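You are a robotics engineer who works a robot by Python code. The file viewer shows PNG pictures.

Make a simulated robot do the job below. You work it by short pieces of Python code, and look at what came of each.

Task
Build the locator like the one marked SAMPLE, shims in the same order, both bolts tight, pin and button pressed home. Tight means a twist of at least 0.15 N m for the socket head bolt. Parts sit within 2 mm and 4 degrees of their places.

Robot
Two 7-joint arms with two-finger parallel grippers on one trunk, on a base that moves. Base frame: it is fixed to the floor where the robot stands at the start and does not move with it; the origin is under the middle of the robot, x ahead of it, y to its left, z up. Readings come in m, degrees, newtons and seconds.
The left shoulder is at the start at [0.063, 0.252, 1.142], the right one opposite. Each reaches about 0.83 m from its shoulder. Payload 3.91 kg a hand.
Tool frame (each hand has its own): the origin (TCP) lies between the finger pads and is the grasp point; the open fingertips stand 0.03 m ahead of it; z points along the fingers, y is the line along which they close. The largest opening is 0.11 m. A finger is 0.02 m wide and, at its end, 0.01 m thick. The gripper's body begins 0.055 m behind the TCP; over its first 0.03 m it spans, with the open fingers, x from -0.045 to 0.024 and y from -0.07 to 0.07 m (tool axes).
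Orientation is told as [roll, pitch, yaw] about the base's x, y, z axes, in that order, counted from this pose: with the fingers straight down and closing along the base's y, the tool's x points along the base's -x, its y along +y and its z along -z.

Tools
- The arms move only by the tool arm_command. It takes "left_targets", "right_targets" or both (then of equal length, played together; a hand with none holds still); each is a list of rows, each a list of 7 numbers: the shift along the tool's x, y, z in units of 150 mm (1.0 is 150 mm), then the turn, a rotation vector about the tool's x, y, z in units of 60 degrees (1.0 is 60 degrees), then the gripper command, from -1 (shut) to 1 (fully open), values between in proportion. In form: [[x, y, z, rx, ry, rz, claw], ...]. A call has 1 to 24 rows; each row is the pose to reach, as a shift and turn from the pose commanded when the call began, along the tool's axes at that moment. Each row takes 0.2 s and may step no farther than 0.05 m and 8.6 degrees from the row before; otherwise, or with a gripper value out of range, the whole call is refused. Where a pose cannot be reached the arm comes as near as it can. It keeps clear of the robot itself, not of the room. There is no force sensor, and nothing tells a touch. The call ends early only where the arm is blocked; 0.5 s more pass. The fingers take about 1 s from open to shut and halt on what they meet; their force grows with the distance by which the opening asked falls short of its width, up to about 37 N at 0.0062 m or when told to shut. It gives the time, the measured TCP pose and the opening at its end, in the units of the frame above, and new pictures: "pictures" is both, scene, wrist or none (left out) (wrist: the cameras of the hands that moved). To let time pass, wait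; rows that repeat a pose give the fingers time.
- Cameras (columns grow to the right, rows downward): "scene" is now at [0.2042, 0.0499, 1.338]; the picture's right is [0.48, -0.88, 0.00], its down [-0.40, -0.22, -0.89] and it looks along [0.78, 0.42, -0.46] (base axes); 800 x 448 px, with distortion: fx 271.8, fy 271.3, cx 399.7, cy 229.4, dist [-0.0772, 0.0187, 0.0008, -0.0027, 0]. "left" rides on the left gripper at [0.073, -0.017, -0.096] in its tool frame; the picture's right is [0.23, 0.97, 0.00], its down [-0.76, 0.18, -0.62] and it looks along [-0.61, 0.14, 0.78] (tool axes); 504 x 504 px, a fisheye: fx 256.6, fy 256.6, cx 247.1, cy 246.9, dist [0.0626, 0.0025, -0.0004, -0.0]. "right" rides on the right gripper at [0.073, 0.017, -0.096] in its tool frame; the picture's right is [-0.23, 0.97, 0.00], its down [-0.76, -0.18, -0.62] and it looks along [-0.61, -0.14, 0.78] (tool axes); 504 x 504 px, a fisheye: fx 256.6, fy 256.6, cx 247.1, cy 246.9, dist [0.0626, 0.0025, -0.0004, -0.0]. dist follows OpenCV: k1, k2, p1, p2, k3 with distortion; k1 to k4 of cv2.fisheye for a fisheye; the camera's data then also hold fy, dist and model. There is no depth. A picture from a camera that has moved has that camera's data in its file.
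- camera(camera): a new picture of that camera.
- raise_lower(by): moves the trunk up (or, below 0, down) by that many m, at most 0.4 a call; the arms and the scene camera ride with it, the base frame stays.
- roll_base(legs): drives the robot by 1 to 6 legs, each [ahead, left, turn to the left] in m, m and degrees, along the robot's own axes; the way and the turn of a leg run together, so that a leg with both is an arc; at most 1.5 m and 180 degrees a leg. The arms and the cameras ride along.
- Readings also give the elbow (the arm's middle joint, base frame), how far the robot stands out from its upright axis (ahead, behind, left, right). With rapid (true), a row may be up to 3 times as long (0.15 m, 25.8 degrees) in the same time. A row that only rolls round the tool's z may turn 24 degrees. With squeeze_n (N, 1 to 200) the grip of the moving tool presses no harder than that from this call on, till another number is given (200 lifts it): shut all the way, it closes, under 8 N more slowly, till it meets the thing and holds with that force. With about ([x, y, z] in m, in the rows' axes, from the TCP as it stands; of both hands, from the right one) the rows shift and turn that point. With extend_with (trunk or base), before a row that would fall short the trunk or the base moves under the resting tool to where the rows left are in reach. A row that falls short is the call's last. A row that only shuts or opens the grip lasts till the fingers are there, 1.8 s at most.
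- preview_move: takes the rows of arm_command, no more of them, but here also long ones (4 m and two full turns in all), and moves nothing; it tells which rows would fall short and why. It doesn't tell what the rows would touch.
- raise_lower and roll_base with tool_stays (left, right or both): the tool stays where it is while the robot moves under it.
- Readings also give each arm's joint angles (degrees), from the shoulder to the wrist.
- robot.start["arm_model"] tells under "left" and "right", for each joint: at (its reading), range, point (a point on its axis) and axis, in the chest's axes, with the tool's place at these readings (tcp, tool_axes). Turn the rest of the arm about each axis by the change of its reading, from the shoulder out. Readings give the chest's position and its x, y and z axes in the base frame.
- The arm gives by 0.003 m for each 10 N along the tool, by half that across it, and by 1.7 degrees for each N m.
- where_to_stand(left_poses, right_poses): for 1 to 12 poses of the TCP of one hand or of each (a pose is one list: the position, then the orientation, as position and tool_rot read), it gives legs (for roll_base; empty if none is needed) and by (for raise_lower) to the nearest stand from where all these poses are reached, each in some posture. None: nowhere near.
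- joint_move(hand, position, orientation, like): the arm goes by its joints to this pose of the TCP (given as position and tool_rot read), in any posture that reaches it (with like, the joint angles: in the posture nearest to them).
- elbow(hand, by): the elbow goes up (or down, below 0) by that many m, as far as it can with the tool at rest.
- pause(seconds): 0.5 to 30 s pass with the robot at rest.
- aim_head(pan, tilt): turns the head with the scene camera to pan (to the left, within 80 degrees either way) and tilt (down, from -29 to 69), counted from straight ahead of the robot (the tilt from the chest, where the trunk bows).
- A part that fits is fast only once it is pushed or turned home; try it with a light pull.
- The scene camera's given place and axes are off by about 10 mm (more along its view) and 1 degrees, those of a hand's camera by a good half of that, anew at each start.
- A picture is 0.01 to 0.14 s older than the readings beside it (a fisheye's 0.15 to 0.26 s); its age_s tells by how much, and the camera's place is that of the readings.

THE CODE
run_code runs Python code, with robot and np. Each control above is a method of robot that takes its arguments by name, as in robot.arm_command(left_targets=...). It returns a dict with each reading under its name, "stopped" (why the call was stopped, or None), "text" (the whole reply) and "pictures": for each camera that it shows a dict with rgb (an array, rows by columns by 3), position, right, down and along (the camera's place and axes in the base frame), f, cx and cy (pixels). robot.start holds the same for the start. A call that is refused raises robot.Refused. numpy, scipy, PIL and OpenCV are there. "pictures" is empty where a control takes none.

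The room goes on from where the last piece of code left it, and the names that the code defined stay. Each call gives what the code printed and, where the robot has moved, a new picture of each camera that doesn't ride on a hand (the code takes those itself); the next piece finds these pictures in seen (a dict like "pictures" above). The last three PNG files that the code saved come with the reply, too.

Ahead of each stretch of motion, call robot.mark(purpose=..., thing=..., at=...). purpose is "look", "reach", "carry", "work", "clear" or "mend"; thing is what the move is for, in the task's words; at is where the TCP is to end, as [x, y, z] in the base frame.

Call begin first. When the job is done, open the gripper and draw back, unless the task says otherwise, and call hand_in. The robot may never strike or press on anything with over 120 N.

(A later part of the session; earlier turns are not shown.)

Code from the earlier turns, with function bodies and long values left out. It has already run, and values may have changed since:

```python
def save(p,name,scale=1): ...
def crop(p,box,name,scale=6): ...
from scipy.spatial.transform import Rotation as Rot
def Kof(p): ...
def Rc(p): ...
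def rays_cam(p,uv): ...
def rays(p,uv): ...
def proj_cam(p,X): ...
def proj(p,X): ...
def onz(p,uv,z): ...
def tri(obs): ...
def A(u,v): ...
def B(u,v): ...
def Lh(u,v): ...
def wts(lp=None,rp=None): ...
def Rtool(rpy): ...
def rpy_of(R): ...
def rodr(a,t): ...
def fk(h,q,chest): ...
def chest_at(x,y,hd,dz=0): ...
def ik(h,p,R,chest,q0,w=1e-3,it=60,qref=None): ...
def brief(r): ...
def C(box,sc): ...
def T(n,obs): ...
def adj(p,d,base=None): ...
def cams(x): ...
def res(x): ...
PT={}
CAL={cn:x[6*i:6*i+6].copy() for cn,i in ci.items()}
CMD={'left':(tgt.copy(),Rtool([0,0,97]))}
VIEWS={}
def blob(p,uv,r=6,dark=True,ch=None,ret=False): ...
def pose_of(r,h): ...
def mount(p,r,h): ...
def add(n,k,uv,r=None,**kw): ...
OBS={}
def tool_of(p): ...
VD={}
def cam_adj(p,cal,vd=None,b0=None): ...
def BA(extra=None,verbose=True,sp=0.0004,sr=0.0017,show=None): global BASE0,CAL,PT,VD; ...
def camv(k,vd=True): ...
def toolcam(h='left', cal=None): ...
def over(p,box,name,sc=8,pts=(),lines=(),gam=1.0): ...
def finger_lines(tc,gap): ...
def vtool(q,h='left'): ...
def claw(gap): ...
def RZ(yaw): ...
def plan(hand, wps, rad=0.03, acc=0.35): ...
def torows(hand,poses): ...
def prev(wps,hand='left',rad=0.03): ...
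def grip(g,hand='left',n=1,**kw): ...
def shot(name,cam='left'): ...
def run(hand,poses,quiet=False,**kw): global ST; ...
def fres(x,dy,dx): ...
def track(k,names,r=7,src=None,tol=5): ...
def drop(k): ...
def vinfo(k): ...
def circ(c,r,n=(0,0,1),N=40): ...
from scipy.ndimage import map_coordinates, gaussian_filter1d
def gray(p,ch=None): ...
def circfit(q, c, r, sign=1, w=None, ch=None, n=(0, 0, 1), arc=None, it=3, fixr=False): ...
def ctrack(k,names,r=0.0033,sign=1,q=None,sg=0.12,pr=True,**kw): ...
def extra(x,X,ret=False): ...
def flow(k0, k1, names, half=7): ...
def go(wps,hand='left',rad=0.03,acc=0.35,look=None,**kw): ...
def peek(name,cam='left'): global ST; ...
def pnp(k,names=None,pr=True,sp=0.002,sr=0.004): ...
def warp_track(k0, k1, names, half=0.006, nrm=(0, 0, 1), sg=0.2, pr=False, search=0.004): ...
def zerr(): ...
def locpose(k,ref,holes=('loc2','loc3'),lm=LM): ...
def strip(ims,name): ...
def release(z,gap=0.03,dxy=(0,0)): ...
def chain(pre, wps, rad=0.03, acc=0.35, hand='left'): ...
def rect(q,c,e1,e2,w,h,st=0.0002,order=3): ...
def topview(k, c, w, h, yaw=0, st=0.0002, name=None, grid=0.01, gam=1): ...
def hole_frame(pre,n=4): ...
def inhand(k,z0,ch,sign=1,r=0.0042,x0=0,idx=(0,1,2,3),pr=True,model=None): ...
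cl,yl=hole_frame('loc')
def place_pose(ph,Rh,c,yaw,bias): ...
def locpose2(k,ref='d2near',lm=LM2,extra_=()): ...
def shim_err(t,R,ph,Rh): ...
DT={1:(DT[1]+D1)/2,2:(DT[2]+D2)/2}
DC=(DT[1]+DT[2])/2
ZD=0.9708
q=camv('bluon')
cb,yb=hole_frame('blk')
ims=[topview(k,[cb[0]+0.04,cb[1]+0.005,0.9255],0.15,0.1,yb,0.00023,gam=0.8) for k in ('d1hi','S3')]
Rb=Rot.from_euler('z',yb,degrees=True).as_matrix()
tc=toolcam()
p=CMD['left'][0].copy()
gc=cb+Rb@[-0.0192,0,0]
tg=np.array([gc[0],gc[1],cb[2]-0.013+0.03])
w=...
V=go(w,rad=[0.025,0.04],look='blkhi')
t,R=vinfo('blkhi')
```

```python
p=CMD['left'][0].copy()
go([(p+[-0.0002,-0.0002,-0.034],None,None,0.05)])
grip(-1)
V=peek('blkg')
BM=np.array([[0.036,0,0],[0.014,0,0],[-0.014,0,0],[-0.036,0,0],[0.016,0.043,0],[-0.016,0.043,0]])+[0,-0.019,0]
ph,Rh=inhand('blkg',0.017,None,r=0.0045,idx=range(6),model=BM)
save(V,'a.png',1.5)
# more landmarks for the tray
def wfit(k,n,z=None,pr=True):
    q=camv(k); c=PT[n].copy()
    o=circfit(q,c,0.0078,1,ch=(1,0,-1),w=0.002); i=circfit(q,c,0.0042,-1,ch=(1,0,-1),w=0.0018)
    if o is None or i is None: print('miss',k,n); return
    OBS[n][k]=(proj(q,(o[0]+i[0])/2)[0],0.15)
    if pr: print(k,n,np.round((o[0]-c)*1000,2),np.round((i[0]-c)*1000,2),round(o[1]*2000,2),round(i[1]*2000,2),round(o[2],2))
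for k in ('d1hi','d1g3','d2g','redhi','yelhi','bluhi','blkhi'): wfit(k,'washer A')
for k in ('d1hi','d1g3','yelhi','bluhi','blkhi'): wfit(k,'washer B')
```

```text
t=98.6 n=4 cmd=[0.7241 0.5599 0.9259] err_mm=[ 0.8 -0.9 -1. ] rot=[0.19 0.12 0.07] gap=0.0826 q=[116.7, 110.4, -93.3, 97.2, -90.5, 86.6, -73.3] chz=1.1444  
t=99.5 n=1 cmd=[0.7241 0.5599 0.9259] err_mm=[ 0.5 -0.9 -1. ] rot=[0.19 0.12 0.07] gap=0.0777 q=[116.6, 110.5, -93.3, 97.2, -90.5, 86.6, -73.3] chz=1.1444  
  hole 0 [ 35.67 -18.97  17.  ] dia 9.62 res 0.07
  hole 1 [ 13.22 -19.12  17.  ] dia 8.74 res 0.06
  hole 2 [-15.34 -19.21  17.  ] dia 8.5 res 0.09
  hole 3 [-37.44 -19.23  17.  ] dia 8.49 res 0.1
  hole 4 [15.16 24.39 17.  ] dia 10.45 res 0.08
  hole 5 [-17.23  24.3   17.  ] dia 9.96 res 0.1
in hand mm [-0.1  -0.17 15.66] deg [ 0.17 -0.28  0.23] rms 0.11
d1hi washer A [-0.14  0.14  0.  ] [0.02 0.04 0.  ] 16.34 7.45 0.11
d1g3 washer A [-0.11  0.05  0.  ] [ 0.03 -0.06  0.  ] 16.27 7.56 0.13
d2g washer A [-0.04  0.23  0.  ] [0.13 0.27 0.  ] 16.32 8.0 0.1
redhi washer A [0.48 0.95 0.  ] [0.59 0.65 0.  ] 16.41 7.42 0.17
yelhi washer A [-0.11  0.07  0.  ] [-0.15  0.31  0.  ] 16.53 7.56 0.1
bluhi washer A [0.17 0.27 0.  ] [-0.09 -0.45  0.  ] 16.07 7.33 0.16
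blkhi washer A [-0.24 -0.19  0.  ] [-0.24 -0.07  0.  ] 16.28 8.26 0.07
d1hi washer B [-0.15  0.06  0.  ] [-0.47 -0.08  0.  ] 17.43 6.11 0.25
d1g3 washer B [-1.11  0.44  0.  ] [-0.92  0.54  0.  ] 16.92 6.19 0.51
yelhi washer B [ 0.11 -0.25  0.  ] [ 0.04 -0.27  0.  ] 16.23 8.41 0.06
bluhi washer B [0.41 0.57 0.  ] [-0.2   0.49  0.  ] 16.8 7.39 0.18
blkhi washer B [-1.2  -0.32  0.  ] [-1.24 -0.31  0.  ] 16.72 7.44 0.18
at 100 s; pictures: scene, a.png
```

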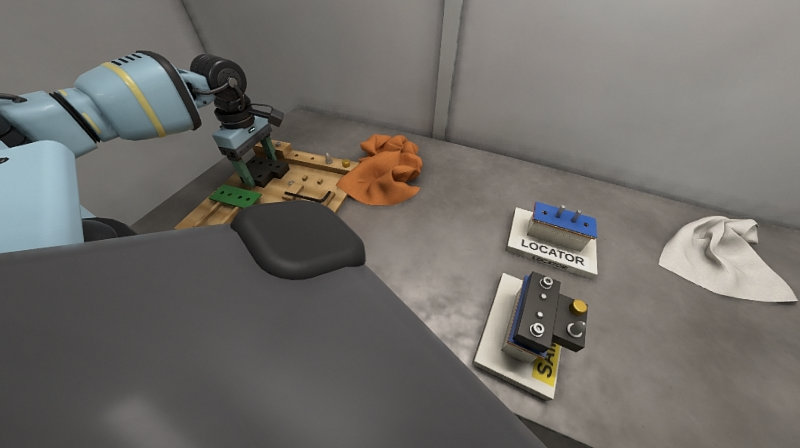

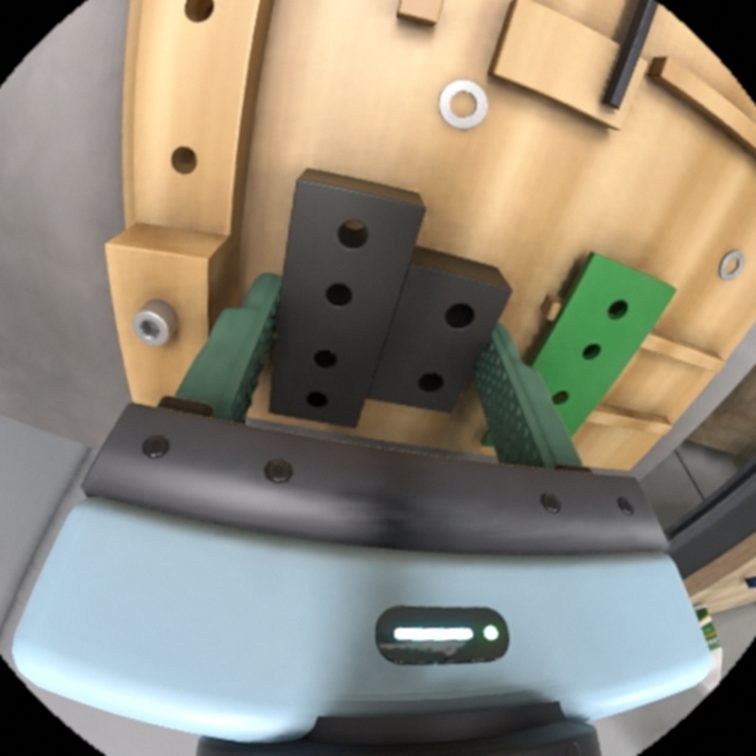

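```python
phl=ph+Rh@[0,-0.019,0]
tg,Rg=place_pose(phl,np.eye(3),[DC[0],DC[1],ZD+0.02+0.006],yl,np.array([0.0006,-0.0003,-0.003]))
robot.mark(purpose='carry',thing='block',at=[tg[0],tg[1],0.982])
p=CMD['left'][0]
w=[(p+[0,0,0.045],None,None,0.06),(p+[0,0,0.125],None,None,0.12),([tg[0],tg[1],1.06],Rg,None,0.2),(tg,None,None,0.07)]
ps=plan('left',w,[0,0.06,0.03],0.3); print(len(ps))
if len(ps)>24:
    w[2]=(w[2][0],Rg,None,0.23); w[0]=(w[0][0],None,None,0.08); w[1]=(w[1][0],None,None,0.15); ps=plan('left',w,[0,0.06,0.03],0.3); print(len(ps))
run('left',ps); V=peek('blkloc')
ph,Rh=inhand('blkloc',ph[2],None,r=0.0045,idx=range(6),model=BM)
t,R=locpose2('blkloc',extra_=['mR']); phl=ph+Rh@[0,-0.019,0.02]; e=shim_err(t,R,phl,Rh)
print('block tilt',rpy_of(R@Rh))
save(V,'b.png',2)
```

```text
28
25
t=105.6 n=24 cmd=[ 0.7977 -0.0864  1.0233] err_mm=[ 0.6 -0.9 -0. ] rot=[0.09 0.2  0.13] gap=0.0777 q=[121.9, 20.0, -84.6, 74.6, -87.1, 98.2, -10.2] chz=1.1466  
t=106.3 n=1 cmd=[ 0.7977 -0.0864  1.0154] err_mm=[ 0.1 -0.5 -0.7] rot=[-0.    0.1   0.03] gap=0.0777 q=[121.3, 20.2, -84.9, 75.2, -87.5, 97.6, -10.0] chz=1.1466  
  hole 0 [ 35.75 -19.12  15.66] dia 10.04 res 0.2
  hole 1 [ 13.55 -18.54  15.66] dia 7.95 res 0.34
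  hole 2 [-14.19 -19.28  15.66] dia 8.49 res 0.13
  hole 3 [-35.96 -19.4   15.66] dia 8.47 res 0.09
  hole 4 [15.57 23.83 15.66] dia 10.09 res 0.24
  hole 5 [-16.56  23.67  15.66] dia 9.54 res 0.3
in hand mm [-0.53 -0.09 15.95] deg [0.02 0.07 0.34] rms 0.34
miss samp plate2 0.9
blkloc pnp [ 0.55  0.66 -0.18] [0.   0.05 0.13] n 9 rms px 0.12 sd [0.23 0.24 0.28]
blkloc vision [ 0.7988 -0.0867  1.0148] [ 0.2839 -0.0303 92.0497] vis-cmd mm [ 1.13 -0.28 -0.57] rot [0.02 0.28 0.18]
dowel-hole mm [-0.31 -0.49 -8.13] [-0.22 -0.46 -8.15]
block tilt [ 0.2607  0.0407 91.7138]
at 107 s; pictures: scene, b.png
```

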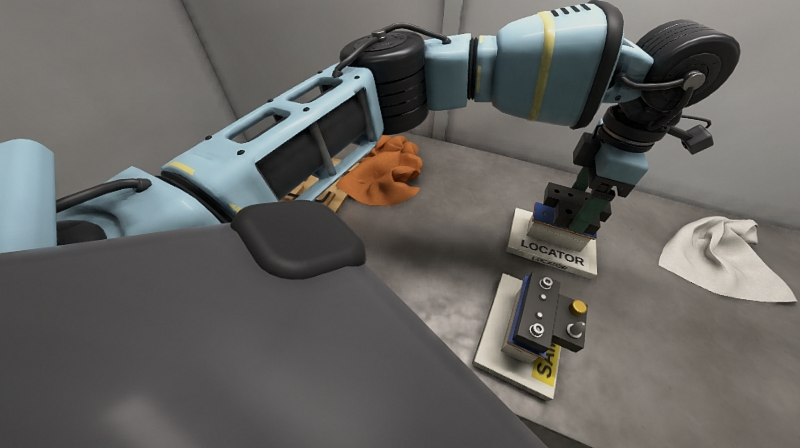

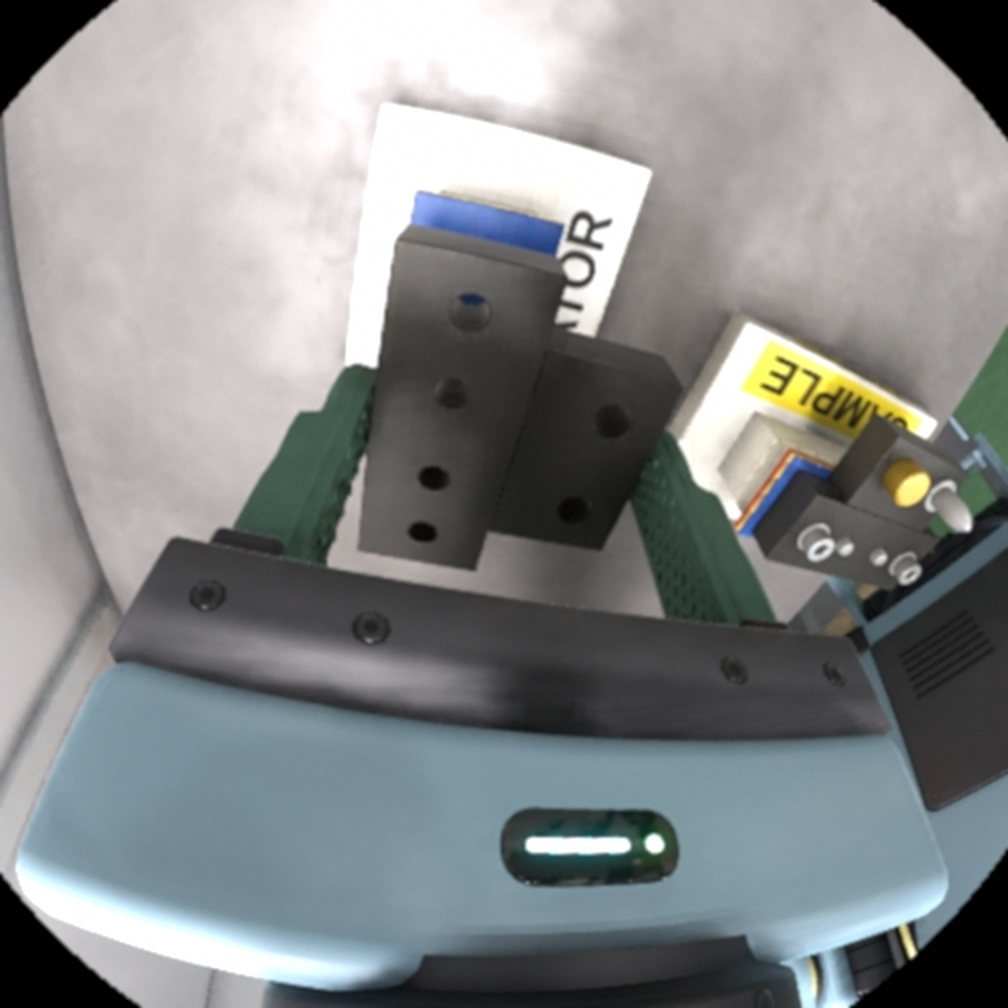

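```python
for k in ('d1hi','d1g3'): OBS['washer B'][k]=(OBS['washer B'][k][0],0.5)
OBS['washer B'].pop('d1g3')
drop('redg')
ctrack('blkg',['green0','green1'],r=0.0043,ch=(-1,1,0),sg=0.2); wfit('blkg','washer A'); wfit('blkg','washer B')
for k in ('blkhi','blkg'):
    ctrack(k,['dowel2 base'],r=0.0042,sg=0.15)
    o=circfit(camv(k),PT['bolt1'],0.003,1,w=0.0015); print(k,o); OBS['bolt1'][k]=(proj(camv(k),o[0])[0],0.4)
for n in ('dowel1 base','dowel2 base'):
    for k in ('S','S1','L1','d1hi'): OBS[n].pop(k,None)
OBS['dowel2 base']['redhi']=(proj(camv('redhi'),circfit(camv('redhi'),PT['dowel2 base'],0.0042)[0])[0],0.25)
keep={n:OBS.pop(n) for n in ('mR','mE','mL','mP') if n in OBS}
locviews=['d1in','d1pull','d1in2','d2st','d2st2','redloc','redin','redon','yelloc','yelin','yelon','bluloc','bluin','bluon','blkloc']
stash={k:{n:OBS[n].pop(k) for n in OBS if k in OBS[n]} for k in locviews}
oldPT={n:PT[n].copy() for n in PT}; oldCAL={k:v.copy() for k,v in CAL.items()}; oldVD={k:v.copy() for k,v in VD.items()}
import time; t0=time.time()
BA(extra,sp=0.0008,sr=0.002,show=['dowel','loc0','loc1','loc2','loc3','pin','bolt','samp dowel','wash','blk','butt','green'])
print(time.time()-t0)
for k in ('blkhi','blkg'):
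    t,R=vinfo(k); print([np.round(R.T@(PT[f'blk{i}']-t)*1000,1) for i in range(6)])
```

```text
blkg green0 shift mm [ 1.39 -0.89  0.  ] dia 9.16 res 0.1
blkg green1 shift mm [ 1.5  -0.88  0.  ] dia 8.44 res 0.16
blkg washer A [ 0.74 -0.57  0.  ] [ 0.84 -0.48  0.  ] 16.04 8.23 0.05
blkg washer B [ 0.75 -0.89  0.  ] [ 1.1  -0.75  0.  ] 16.74 7.34 0.24
blkhi dowel2 base shift mm [-0.23  0.46  0.  ] dia 8.61 res 0.03
blkhi (array([0.8006, 0.5663, 0.933 ]), np.float64(0.003160111246974885), np.float64(0.07383351734503502))
blkg dowel2 base shift mm [-0.59 -1.    0.  ] dia 8.51 res 0.02
blkg (array([0.8006, 0.5639, 0.933 ]), np.float64(0.0030579822588147373), np.float64(0.07408578267689876))
rms 0.47364417472493464
scene [-6.97 -5.05  2.2 ] [-0.04 -0.32 -0.07] sd [1.1  1.02 0.89] [0.11 0.1  0.09]
left [-4.68  0.32 -6.18] [-0.33  0.13 -0.15] sd [0.24 0.27 0.65] [0.09 0.07 0.07]
right [ 7.45 -0.55  6.18] [0.   0.04 0.31] sd [2.59 2.36 2.36] [0.22 0.22 0.25]
base [ 0.0002  0.0005 -0.0012]
L [ 0.12 -0.22  0.23] [-0.02 -0.03 -0.02] rms 0.34 [('samp plate', array([-1.4, -0.2]))]
L1 [ 0.47 -0.49 -1.06] [-0.11 -0.09 -0.03] rms 0.21 []
R [0.05 0.07 0.07] [ 0.03 -0.01  0.  ] rms 0.33 []
R1 [ 0.14  0.07 -0.24] [-0.01  0.02 -0.02] rms 0.6 [('loc c', array([-0.1,  1.2])), ('samp plate', array([-1.4, -0.9])), ('knob', array([1.1, 1.5]))]
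S [-0.18  0.15  0.27] [-0.06  0.01  0.03] rms 0.37 [('knob', array([-0. ,  2.5]))]
S1 [ 0.05 -0.13 -0.18] [-0.01 -0.01 -0.03] rms 0.2 [('loc c', array([-0.1, -1. ]))]
S2 [ 0.2  -0.17 -0.08] [0.02 0.01 0.01] rms 0.65 [('loc c2', array([ 1.4, -0.3])), ('samp plate', array([ 0. , -2.4]))]
S4 [-0.14  0.2   0.02] [ 0.04 -0.01 -0.03] rms 0.22 []
blkg [-0.44  0.4   0.7 ] [-0.03 -0.04  0.04] rms 0.09 []
blkhi [-0.06  0.29  0.84] [-0.02  0.05  0.06] rms 0.09 []
bluhi [0.35 0.32 0.15] [-0.    0.04  0.07] rms 0.05 []
d1g3 [0.71 0.05 0.57] [-0.04 -0.01  0.04] rms 0.09 []
d1hi [ 0.49  0.23 -0.34] [-0.03 -0.02 -0.05] rms 0.1 []
d1loc2 [-1.32 -1.46 -0.1 ] [0.01 0.02 0.  ] rms 0.12 []
d1near [-0.49  0.37  0.91] [ 0.05 -0.06  0.  ] rms 0.08 []
d2g [-0.18 -0.54 -0.1 ] [ 0.07 -0.03  0.  ] rms 0.1 []
d2in [-0.68  0.03 -0.24] [-0.05 -0.   -0.02] rms 0.08 []
d2near [ 0.99 -0.35 -0.05] [-0.1   0.05 -0.02] rms 0.08 []
dows [ 0.72  0.77 -0.56] [ 0.03  0.03 -0.04] rms 0.03 []
redhi [-0.25 -0.04  0.04] [-0.03  0.05  0.01] rms 0.06 []
yelhi [-0.67  0.1  -0.86] [0.03 0.02 0.02] rms 0.08 []
button [0.8232 0.3833 0.9154] [0.4 0.5 1. ]
pin base [0.8174 0.4288 0.9074] [0.4 0.5 0.9]
pin tip [0.8175 0.4287 0.9306] [0.4 0.5 0.9]
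dowel1 top [0.8123 0.4743 0.9342] [0.4 0.6 1. ]
dowel1 base [0.8122 0.4746 0.9048] [0.3 0.5 0.8]
dowel2 top [0.8068 0.5203 0.9338] [0.4 0.7 0.9]
dowel2 base [0.8066 0.5202 0.9046] [0.4 0.5 0.8]
bolt1 [0.8008 0.5657 0.9322] [0.4 0.6 0.8]
bolt2 [0.7956 0.6106 0.9328] [0.6 1.2 1.2]
washer A [0.7295 0.4769 0.8899] [0.3 0.4 0.7]
washer B [0.582  0.47   0.8901] [0.4 0.4 0.7]
samp dowel far [ 0.6267 -0.0605  0.9709] [0.6 0.6 0.8]
green0 [0.6388 0.5154 0.9015] [0.4 0.4 0.7]
blk0 [0.7481 0.5264 0.9086] [0.3 0.5 0.8]
blk1 [0.7454 0.5483 0.9086] [0.3 0.5 0.8]
blk2 [0.742  0.5761 0.9083] [0.4 0.6 0.9]
blk3 [0.7393 0.5977 0.9087] [0.4 0.7 0.9]
blk5 [0.6991 0.5729 0.9084] [0.4 0.5 0.8]
blk4 [0.703  0.541  0.9085] [0.4 0.5 0.7]
green1 [0.6362 0.5372 0.9016] [0.4 0.5 0.7]
loc0 [ 0.8157 -0.0504  0.9392] [0.4 0.5 0.8]
loc1 [ 0.8165 -0.0723  0.9392] [0.4 0.5 0.7]
loc2 [ 0.8173 -0.1003  0.9392] [0.4 0.5 0.8]
loc3 [ 0.8181 -0.1222  0.9392] [0.4 0.5 0.8]
10.056288957595825
blkhi vision [0.725  0.5599 0.9594] [ 0.0667 -0.1955 97.1772] vis-cmd mm [ 0.78 -0.12 -0.45] rot [ 0.19  0.09 -0.06]
[array([ 36.4, -18.7,  50.7]), array([ 14.3, -18.8,  50.7]), array([-13.8, -18.9,  51.1]), array([-35.5, -18.9,  50.8]), array([16.2, 24.2, 50.9]), array([-15.9,  24.1,  51.1])]
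blkg vision [0.725  0.5596 0.924 ] [ 0.1216 -0.1063 97.203 ] vis-cmd mm [ 0.93 -0.27 -1.84] rot [ 0.09  0.13 -0.03]
[array([ 35.9, -18.7,  15.3]), array([ 13.8, -18.8,  15.3]), array([-14.3, -19. ,  15.7]), array([-35.9, -19. ,  15.3]), array([15.7, 24.2, 15.5]), array([-16.4,  24. ,  15.7])]
at 107 s; pictures: none, as the robot has not moved
```

```python
dsh=np.mean([PT[f'loc{i}']-oldPT[f'loc{i}'] for i in range(4)],0); print(dsh)
for i in DT: DT[i]=DT[i]+dsh
ZD+=dsh[2]
for n in keep: PT[n]=PT[n]+dsh; OBS[n]=keep[n]
for k,d in stash.items():
    for n,o in d.items(): OBS[n][k]=o
    pnp(k,pr=False)
t,R=vinfo('blkloc')
ph,Rh=inhand('blkg',0.0154,None,r=0.0045,idx=range(6),model=BM,pr=False)
e=shim_err(t,R,ph+Rh@[0,-0.019,0.02],Rh)
tc=toolcam()
outl=np.array([[.049,-.020,0],[.049,.019,0],[.031,.019,0],[.031,.058,0],[-.031,.058,0],[-.031,.019,0],[-.049,.019,0],[-.049,-.02,0],[.049,-.02,0]])+[0,-.019,0]
dense=lambda P_:np.concatenate([np.linspace(P_[i],P_[i+1],12) for i in range(len(P_)-1)])
ls=[proj(tc,dense(outl)@Rh.T+ph)]+[proj(tc,circ(ph+Rh@m,0.0045)) for m in BM]
strip([over(VIEWS[k],(170,105,350,295),None,5,lines=ls,gam=0.6) for k in ('blkg','blkloc')],'a.png')
```

```text
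[-0.0002  0.0002  0.0003]
blkloc vision [ 0.7986 -0.0867  1.0149] [ 0.3032 -0.1501 92.0098] vis-cmd mm [ 0.93 -0.27 -0.47] rot [0.14 0.31 0.14]
in hand mm [-0.1  -0.19 15.61] deg [ 0.21 -0.06  0.22] rms 0.11
dowel-hole mm [-0.5   0.04 -8.38] [-0.44  0.06 -8.28]
at 107 s; pictures: a.png
```

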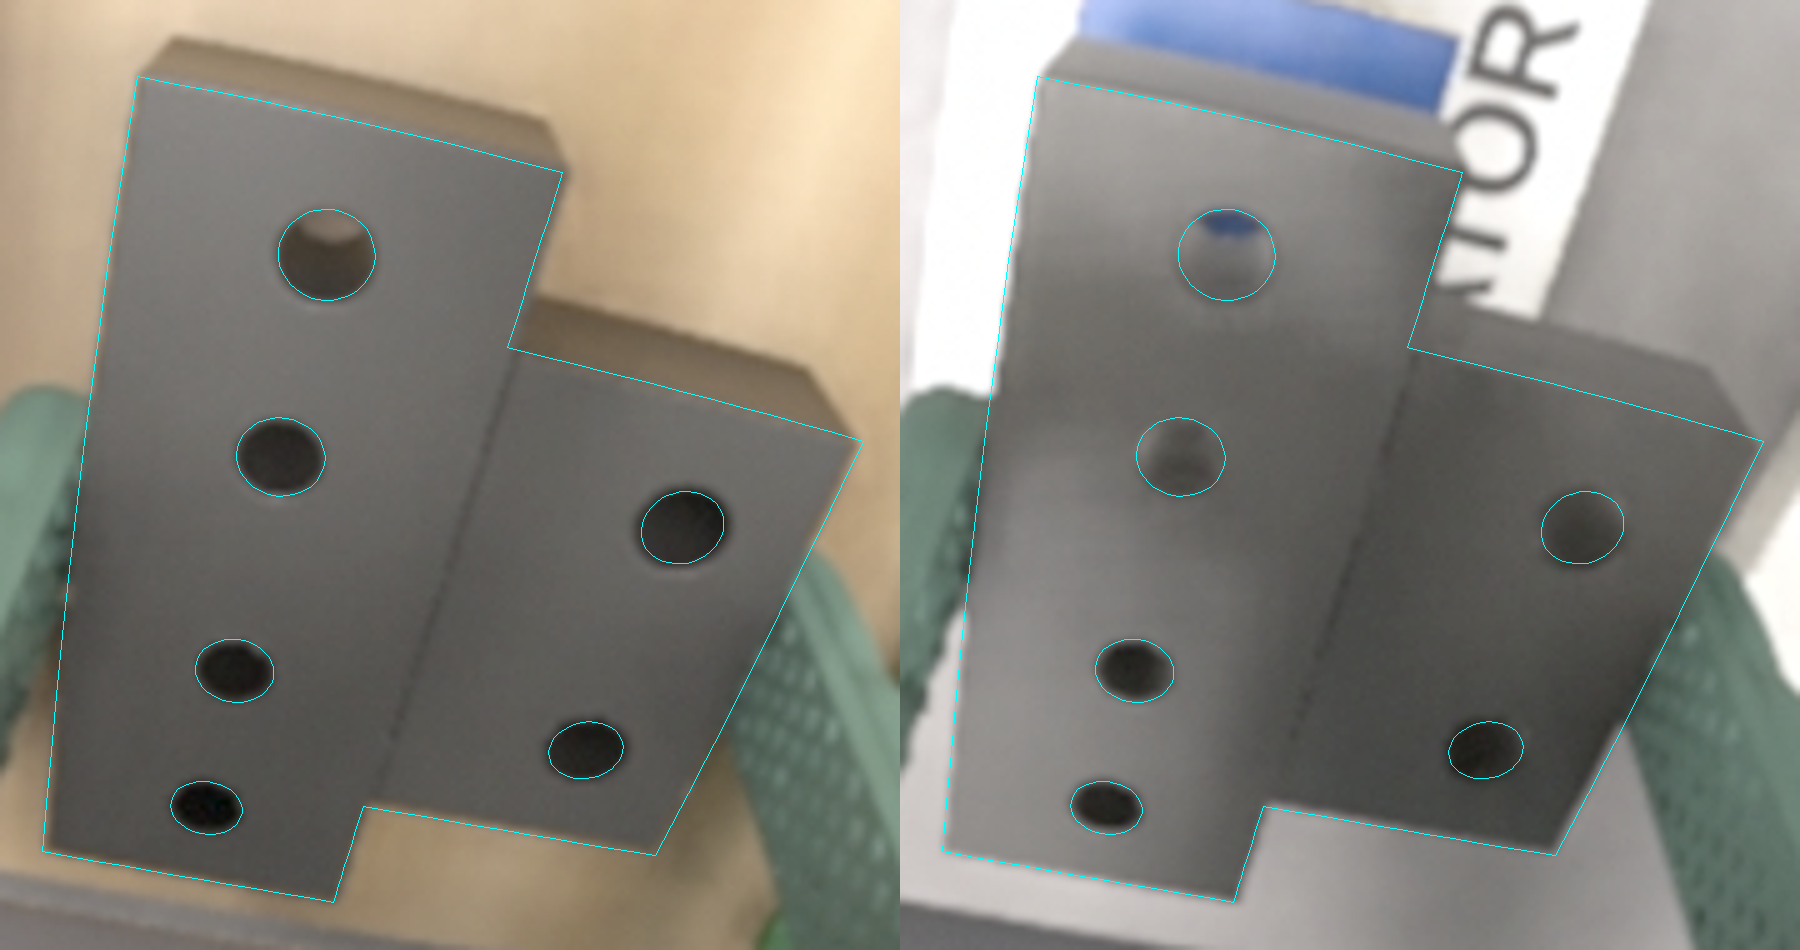

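```python
p=CMD['left'][0]+[-0.0004,0,0]
go([(p-[0,0,0.004],None,None,0.025),(p-[0,0,0.0135],None,None,0.015)],rad=0)
print(zerr())
if zerr()<0.0015:
    V=go([([p[0],p[1],0.9785],None,None,0.025)],look='blkin')
else: V=peek('blkin')
t,R=locpose2('blkin',ref='redon',lm=['loc c','loc c3','mE','mL','mP','mR'])
print('block top',t+R@(ph+Rh@[0,-0.019,0]))
save(V,'a.png',2)
```

```text
t=108.0 n=5 cmd=[ 0.7973 -0.0864  1.0019] err_mm=[ 0.4 -0.1 -0.5] rot=[0.09 0.2  0.13] gap=0.0777 q=[120.1, 20.4, -85.4, 75.6, -88.3, 96.5, -9.8] chz=1.1466  
-0.0004981408106001783
t=109.2 n=5 cmd=[ 0.7973 -0.0864  0.9785] err_mm=[ 1.4 -0.7  4.5] rot=[0.3  0.01 0.23] gap=0.0777 q=[118.4, 20.5, -86.8, 75.8, -89.4, 94.4, -9.8] chz=1.1473  
blkin pnp [-0.58 -0.25 -0.04] [-0.05  0.06 -0.01] n 6 rms px 0.07 sd [0.22 0.33 0.34]
blkin vision [ 0.7981 -0.0866  0.9826] [ 0.1011 -0.3511 91.9652] vis-cmd mm [ 0.84 -0.17  4.08] rot [0.35 0.11 0.1 ]
block top [ 0.8173 -0.0858  0.967 ]
at 110 s; pictures: scene, a.png
```

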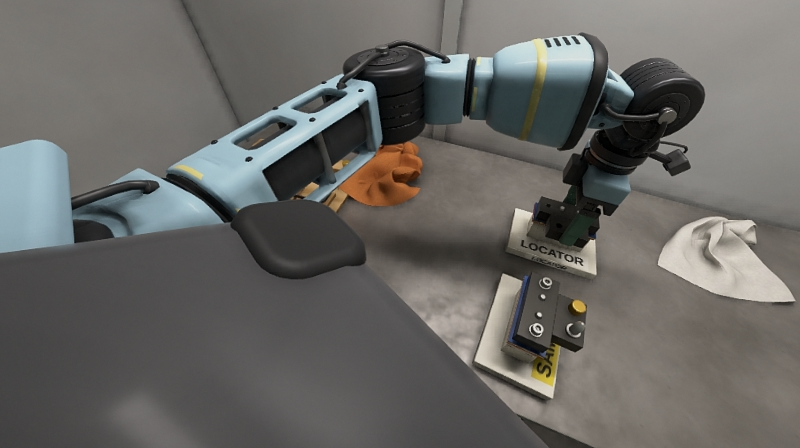

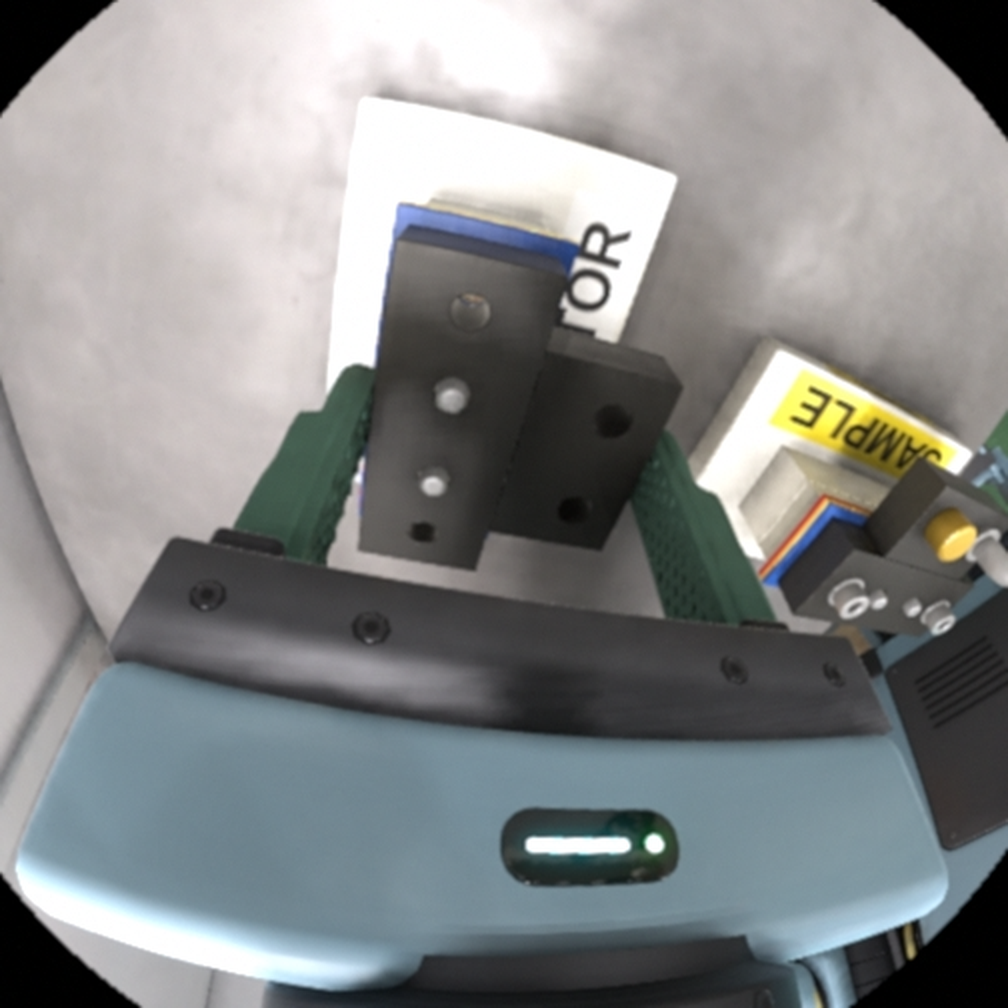

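```python
p=CMD['left'][0].copy()
robot.mark(purpose='clear',thing='block',at=[p[0],p[1],1.02])
run('left',release(0.9828,0.088))
V=peek('blkon'); t,R=locpose2('blkon',ref='redon',lm=['loc c','loc c3','mE','mL','mP','mR'])
ph2,Rh2=inhand('blkon',0.0155,None,r=0.0048,idx=(0,3,4,5),model=BM)
BH={i:t+R@(ph2+Rh2@BM[i]) for i in range(6)}; print(BH, rpy_of(R@Rh2))
save(V,'b.png',2)
wa=PT['washer A']
strip([topview('blkg',[wa[0],wa[1],0.8885],0.08,0.08,7.1,0.000125),topview('blkg',[wa[0],wa[1],0.8965],0.08,0.08,7.1,0.000125),topview('d2g',[wa[0],wa[1],0.8885],0.08,0.08,7.1,0.000125)],'a.png')
```

```text
t=110.8 n=2 cmd=[ 0.7973 -0.0864  0.9828] err_mm=[0.1 0.9 0.6] rot=[-0.09 -0.2   0.23] gap=0.0878 q=[118.4, 21.0, -86.6, 76.6, -89.4, 94.1, -9.6] chz=1.1471  
blkon pnp [ 0.   -0.27 -0.73] [ 0.04  0.25 -0.02] n 6 rms px 0.06 sd [0.22 0.33 0.35]
blkon vision [ 0.7978 -0.0857  0.9823] [ 0.0481  0.0045 91.9423] vis-cmd mm [ 0.47  0.76 -0.46] rot [-0.01  0.05  0.08]
  hole 0 [ 35.37 -19.58  15.5 ] dia 8.1 res 0.32
  hole 3 [-35.19 -19.62  15.5 ] dia 8.66 res 0.12
  hole 4 [16.63 23.5  15.5 ] dia 10.44 res 0.14
  hole 5 [-15.75  23.31  15.5 ] dia 9.53 res 0.27
in hand mm [ 0.05 -0.52 15.53] deg [ 0.64  1.26 -0.21] rms 0.45
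{0: array([ 0.8186, -0.121 ,  0.9678]), 1: array([ 0.8178, -0.099 ,  0.9673]), 2: array([ 0.8167, -0.071 ,  0.9667]), 3: array([ 0.8159, -0.049 ,  0.9662]), 4: array([ 0.7749, -0.1026,  0.9669]), 5: array([ 0.7737, -0.0706,  0.9662])} [-0.5888  1.2606 92.1415]
at 111 s; pictures: scene, b.png, a.png
```

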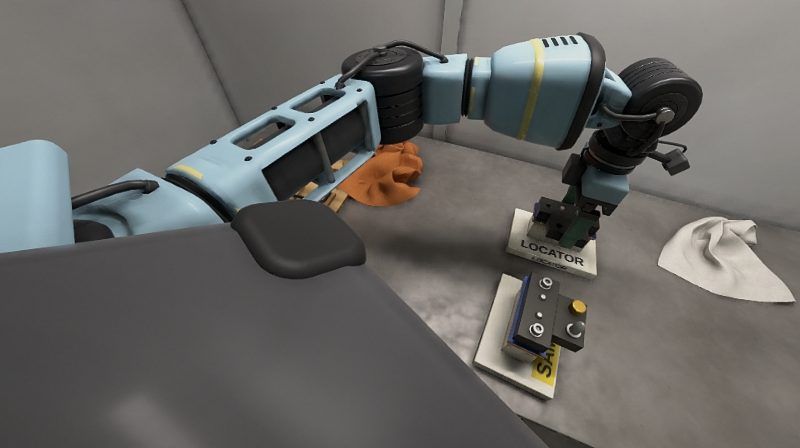

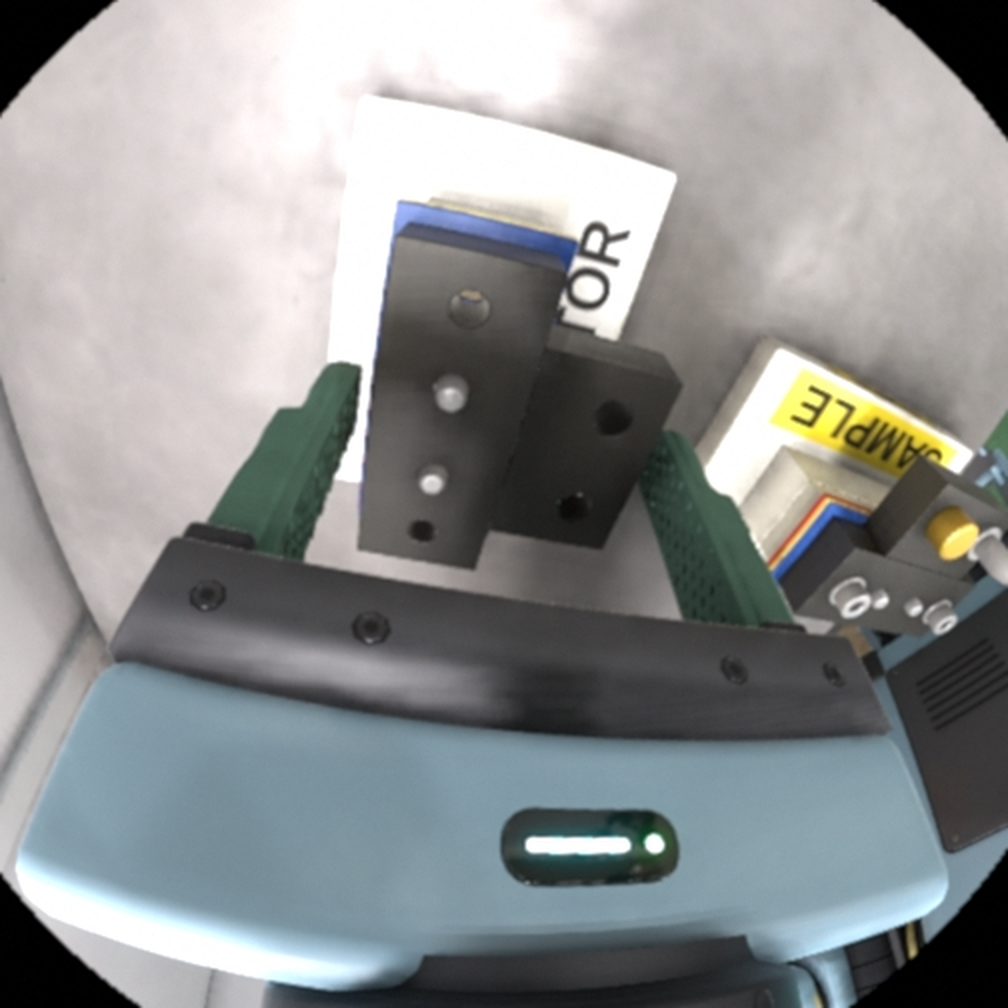

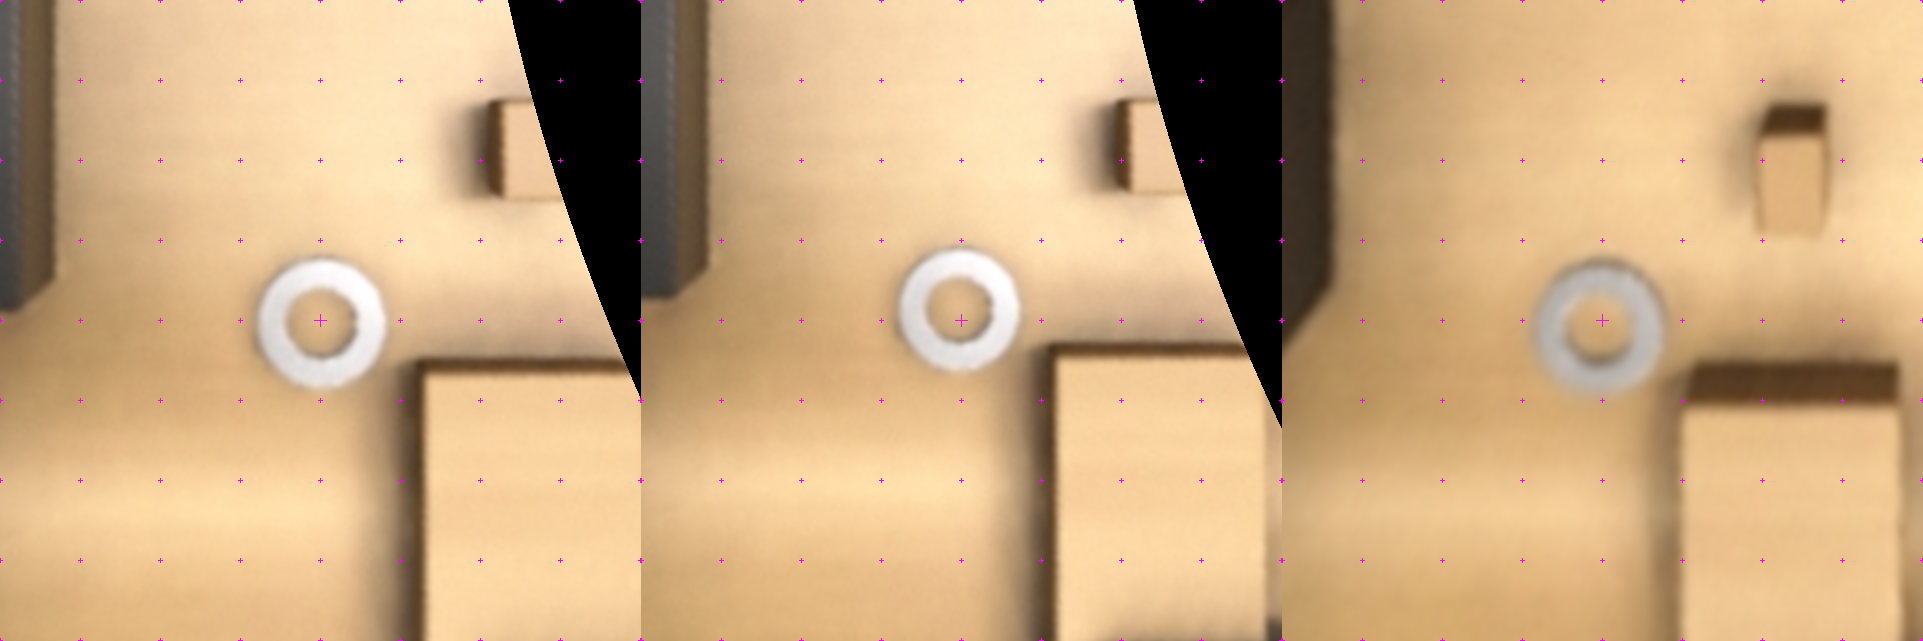

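```python
def edge_offsets(q,P0,P1,nrm,w=0.002,ns=14,ch=None):
    g=gray(q,ch); X=np.linspace(P0,P1,ns); s=np.linspace(-w,w,41)
    uv=proj(q,(X[:,None,:]+s[None,:,None]*np.array(nrm)).reshape(-1,3))
    pr=map_coordinates(g,[uv[:,1],uv[:,0]],order=3).reshape(ns,-1); gr=np.abs(gaussian_filter1d(pr,2,axis=1,order=1))
    j=np.clip(gr.argmax(1),1,39); ii=np.arange(ns); y0,y1,y2=gr[ii,j-1],gr[ii,j],gr[ii,j+1]
    return X,s[j]+(s[1]-s[0])*0.5*(y0-y2)/np.minimum(y0-2*y1+y2,-1e-9),y1
# block frame: x ahead (away from the overhang), y left, origin on the hole line at the top face
SEG=[((.0198,-.045),(.0198,-.018),(1,0)),((.0198,.025),(.0198,.045),(1,0)),((.016,.049),(-.016,.049),(0,1)),((-.024,.031),(-.054,.031),(0,1)),((-.058,-.028),(-.058,-.018),(-1,0)),((-.058,.018),(-.058,.028),(-1,0)),((-.0198,.034),(-.0198,.046),(-1,0))]
def blockfit(q,c,yaw,pr=True,segs=SEG):
    Rz=Rot.from_euler('z',yaw,degrees=True).as_matrix(); out=[]
    for a0,a1,n in segs:
        X,o,s=edge_offsets(q,c+Rz@[*a0,0],c+Rz@[*a1,0],Rz@[*n,0]); out.append(np.median(o))
    return np.round(np.array(out)*1000,2)
print('ref  ',blockfit(camv('blkg'),*hole_frame('blk')))
for k in ('blkin','blkon'): print(k,blockfit(camv(k),np.array([0.8173,-0.0858,0.967]),1.8))
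topview('blkon',[0.80,-0.0858,0.967],0.12,0.1,0,0.0001,'a.png',gam=0.6)
for k in ('blkin','blkon'):
    for i in (1,2):
        o=circfit(camv(k),DT[i],0.0029,-1,w=0.0012); print(k,i,o)
```

```text
ref   [ 0.46  0.25 -0.1  -0.67 -0.64 -1.05 -0.54]
blkin [ 0.6   0.18  0.53 -0.44 -0.34 -0.52 -0.11]
blkon [ 0.5   0.03  0.34 -0.59 -0.57 -0.54 -0.09]
blkin 1 (array([ 0.8167, -0.072 ,  0.971 ]), np.float64(0.0031519396006414622), np.float64(0.08577422446130051))
blkin 2 (array([ 0.8176, -0.0997,  0.971 ]), np.float64(0.0033304635560001817), np.float64(0.11915559536914366))
blkon 1 (array([ 0.8169, -0.072 ,  0.971 ]), np.float64(0.0031512391651002643), np.float64(0.10082387816158564))
blkon 2 (array([ 0.8175, -0.0992,  0.971 ]), np.float64(0.003293360924901616), np.float64(0.06936376653635937))
at 111 s; pictures: a.png
```

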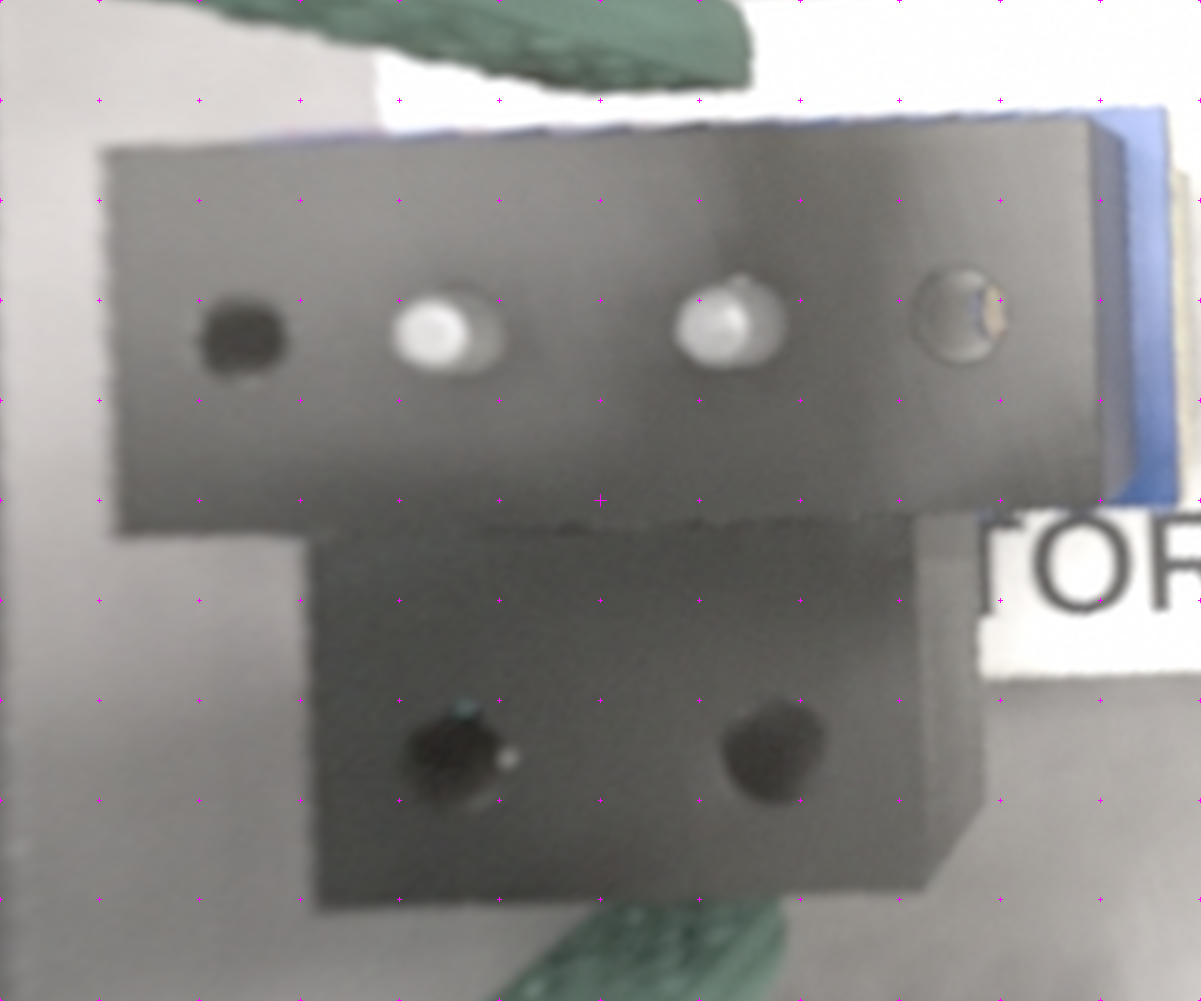

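```python
ZB=0.967
HB={'R':np.array([0.8185,-0.1218,ZB]),'L':np.array([0.8161,-0.0501,ZB]),'but':np.array([0.7749,-0.1031,ZB]),'pin':np.array([0.7739,-0.0711,ZB])}
_plan=plan
def plan(hand,wps,rad=0.03,acc=0.35):
    ps=_plan(hand,wps,rad,acc); f=1.0
    while 24<len(ps)<32 and f<2:
        f*=1.06; ps=_plan(hand,[tuple(list(w)+[None]*(4-len(w)))[:3]+(min(((list(w)+[None]*4)[3] or 0.2)*f,0.24),) for w in wps],rad,acc*f)
    return ps
p=CMD['left'][0].copy()
wa=PT['washer A']; ZF=0.8885
tg=np.array([wa[0],wa[1],ZF+0.03])+Rb@[0,0.0015,0]-[0.0005,0,-0.0008]
robot.mark(purpose='reach',thing='first washer',at=list(tg))
w=[([p[0],p[1],1.035],None,None,0.12),([tg[0],tg[1],1.0],RZ(97),claw(0.024),0.23),(tg+[0,0,0.013],None,None,0.1)]
prev(w,rad=[0.025,0.04])
V=go(w,rad=[0.025,0.04],look='wAhi')
wfit('wAhi','washer A'); wfit('wAhi','washer B')
ctrack('wAhi',['green0','green1'],r=0.0043,ch=(-1,1,0),sg=0.15)
ctrack('wAhi',['dowel1 base','dowel2 base'],r=0.0042,sg=0.15)
pnp('wAhi'); t,R=vinfo('wAhi'); print('washer in tool',R.T@(PT['washer A']-t))
save(V,'a.png',2)
```

```text
20 rows
every row is in reach
t=115.7 n=20 cmd=[0.7289 0.4783 0.9323] err_mm=[0.5 0.4 0. ] rot=[-0.01  0.1  -0.3 ] gap=0.0244 q=[115.9, 107.0, -91.7, 108.5, -90.5, 87.6, -59.1] chz=1.1456  
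wAhi washer A [-1.21 -0.67  0.  ] [-1.24 -0.8   0.  ] 16.05 7.86 0.09
wAhi washer B [-0.16 -0.55  0.  ] [ 0.03 -0.78  0.  ] 16.55 7.11 0.26
wAhi green0 shift mm [-0.58 -1.01  0.  ] dia 8.56 res 0.13
wAhi green1 shift mm [-1.68  2.27  0.  ] dia 12.45 res 0.32
wAhi dowel1 base shift mm [-1.82 -0.66  0.  ] dia 8.56 res 0.02
wAhi dowel2 base shift mm [-1.79 -1.03  0.  ] dia 8.44 res 0.06
wAhi pnp [1.42 0.2  1.01] [-0.13 -0.01  0.01] n 6 rms px 0.8 sd [0.12 0.12 0.14]
wAhi vision [0.7297 0.478  0.9319] [ 0.0979  0.1139 96.7422] vis-cmd mm [ 0.87 -0.35 -0.44] rot [-0.12  0.08 -0.26]
washer in tool [0.001  0.0002 0.042 ]
at 116 s; pictures: scene, a.png
```

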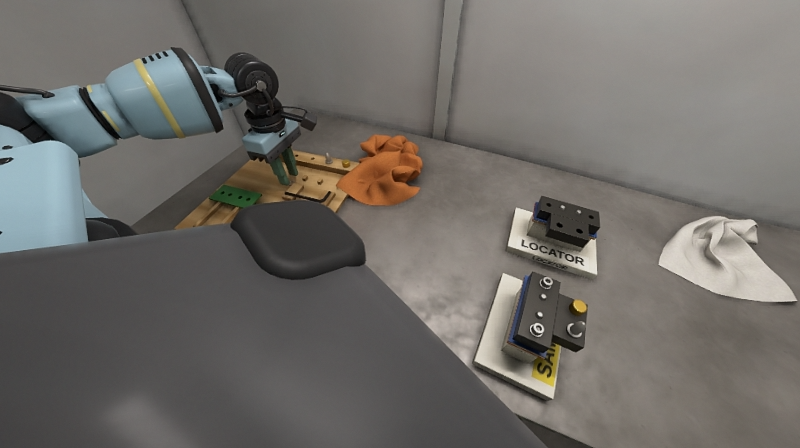

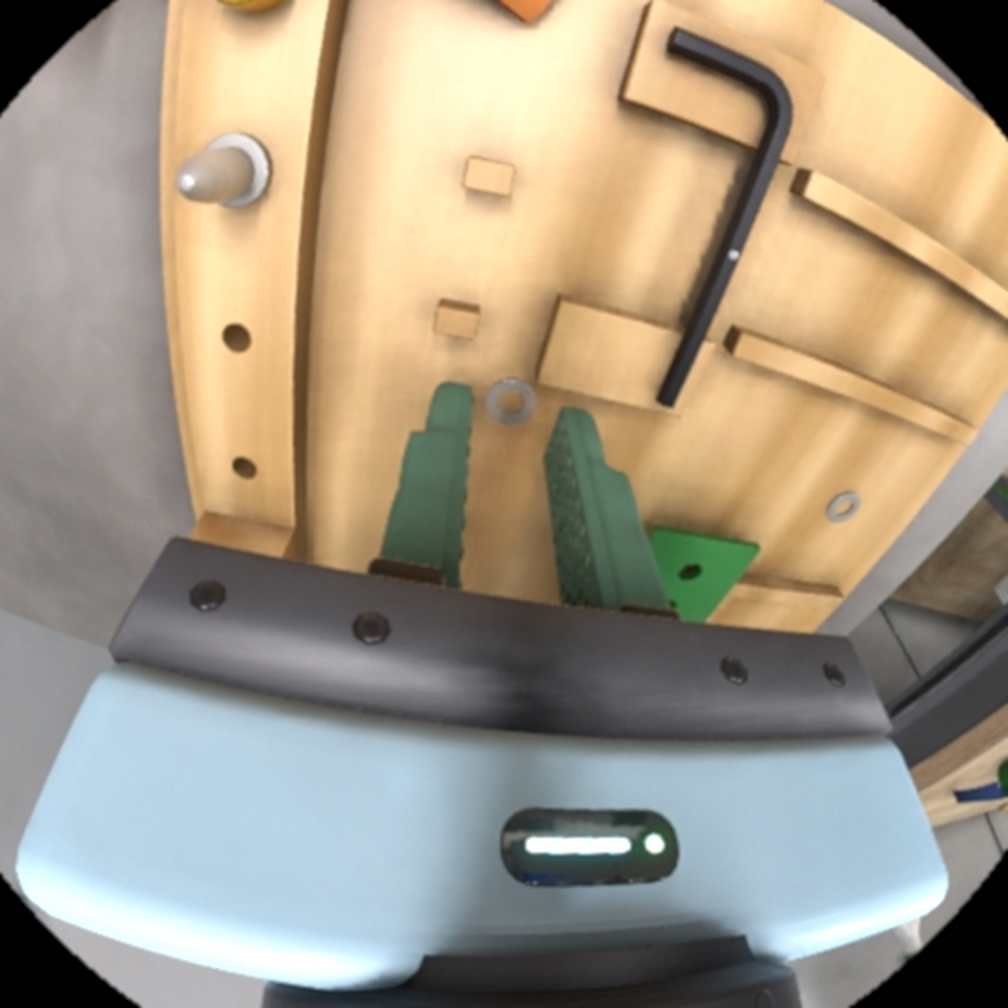

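```python
OBS['green1'].pop('wAhi')
p=CMD['left'][0].copy()
V=go([(p+[-0.0002,0.0003,-0.010],None,None,0.04),(p+[-0.0002,0.0003,-0.0148],None,None,0.015)],rad=0,look='wAdn')
wfit('wAdn','washer A'); wfit('wAdn','washer B')
ctrack('wAdn',['green0'],r=0.0043,ch=(-1,1,0),sg=0.15)
ctrack('wAdn',['dowel1 base','dowel2 base'],r=0.0042,sg=0.15)
pnp('wAdn'); t,R=vinfo('wAdn'); print('washer in tool',R.T@(PT['washer A']-t))
over(V,(205,165,315,255),'a.png',11)
```

```text
t=117.3 n=4 cmd=[0.7287 0.4786 0.9175] err_mm=[-0.5 -0.9  1.5] rot=[ 0.   0.  -0.2] gap=0.0247 q=[114.8, 106.9, -93.2, 108.4, -91.0, 84.9, -59.1] chz=1.1457  
wAdn washer A [0.16 1.22 0.  ] [0.3  1.22 0.  ] 16.15 8.11 0.11
wAdn washer B [0.51 1.16 0.  ] [0.55 1.23 0.  ] 16.88 7.29 0.29
wAdn green0 shift mm [0.59 0.93 0.  ] dia 8.41 res 0.17
wAdn dowel1 base shift mm [0.19 1.41 0.  ] dia 8.64 res 0.04
wAdn dowel2 base shift mm [0.14 1.29 0.  ] dia 8.51 res 0.03
wAdn pnp [-0.17 -1.39  0.11] [ 0.14  0.08 -0.02] n 5 rms px 0.04 sd [0.09 0.09 0.12]
wAdn vision [0.7295 0.4781 0.919 ] [-0.0038 -0.0551 96.7116] vis-cmd mm [ 0.87 -0.59  1.48] rot [ 0.06  0.   -0.29]
washer in tool [0.0012 0.0001 0.0291]
at 118 s; pictures: scene, a.png
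```

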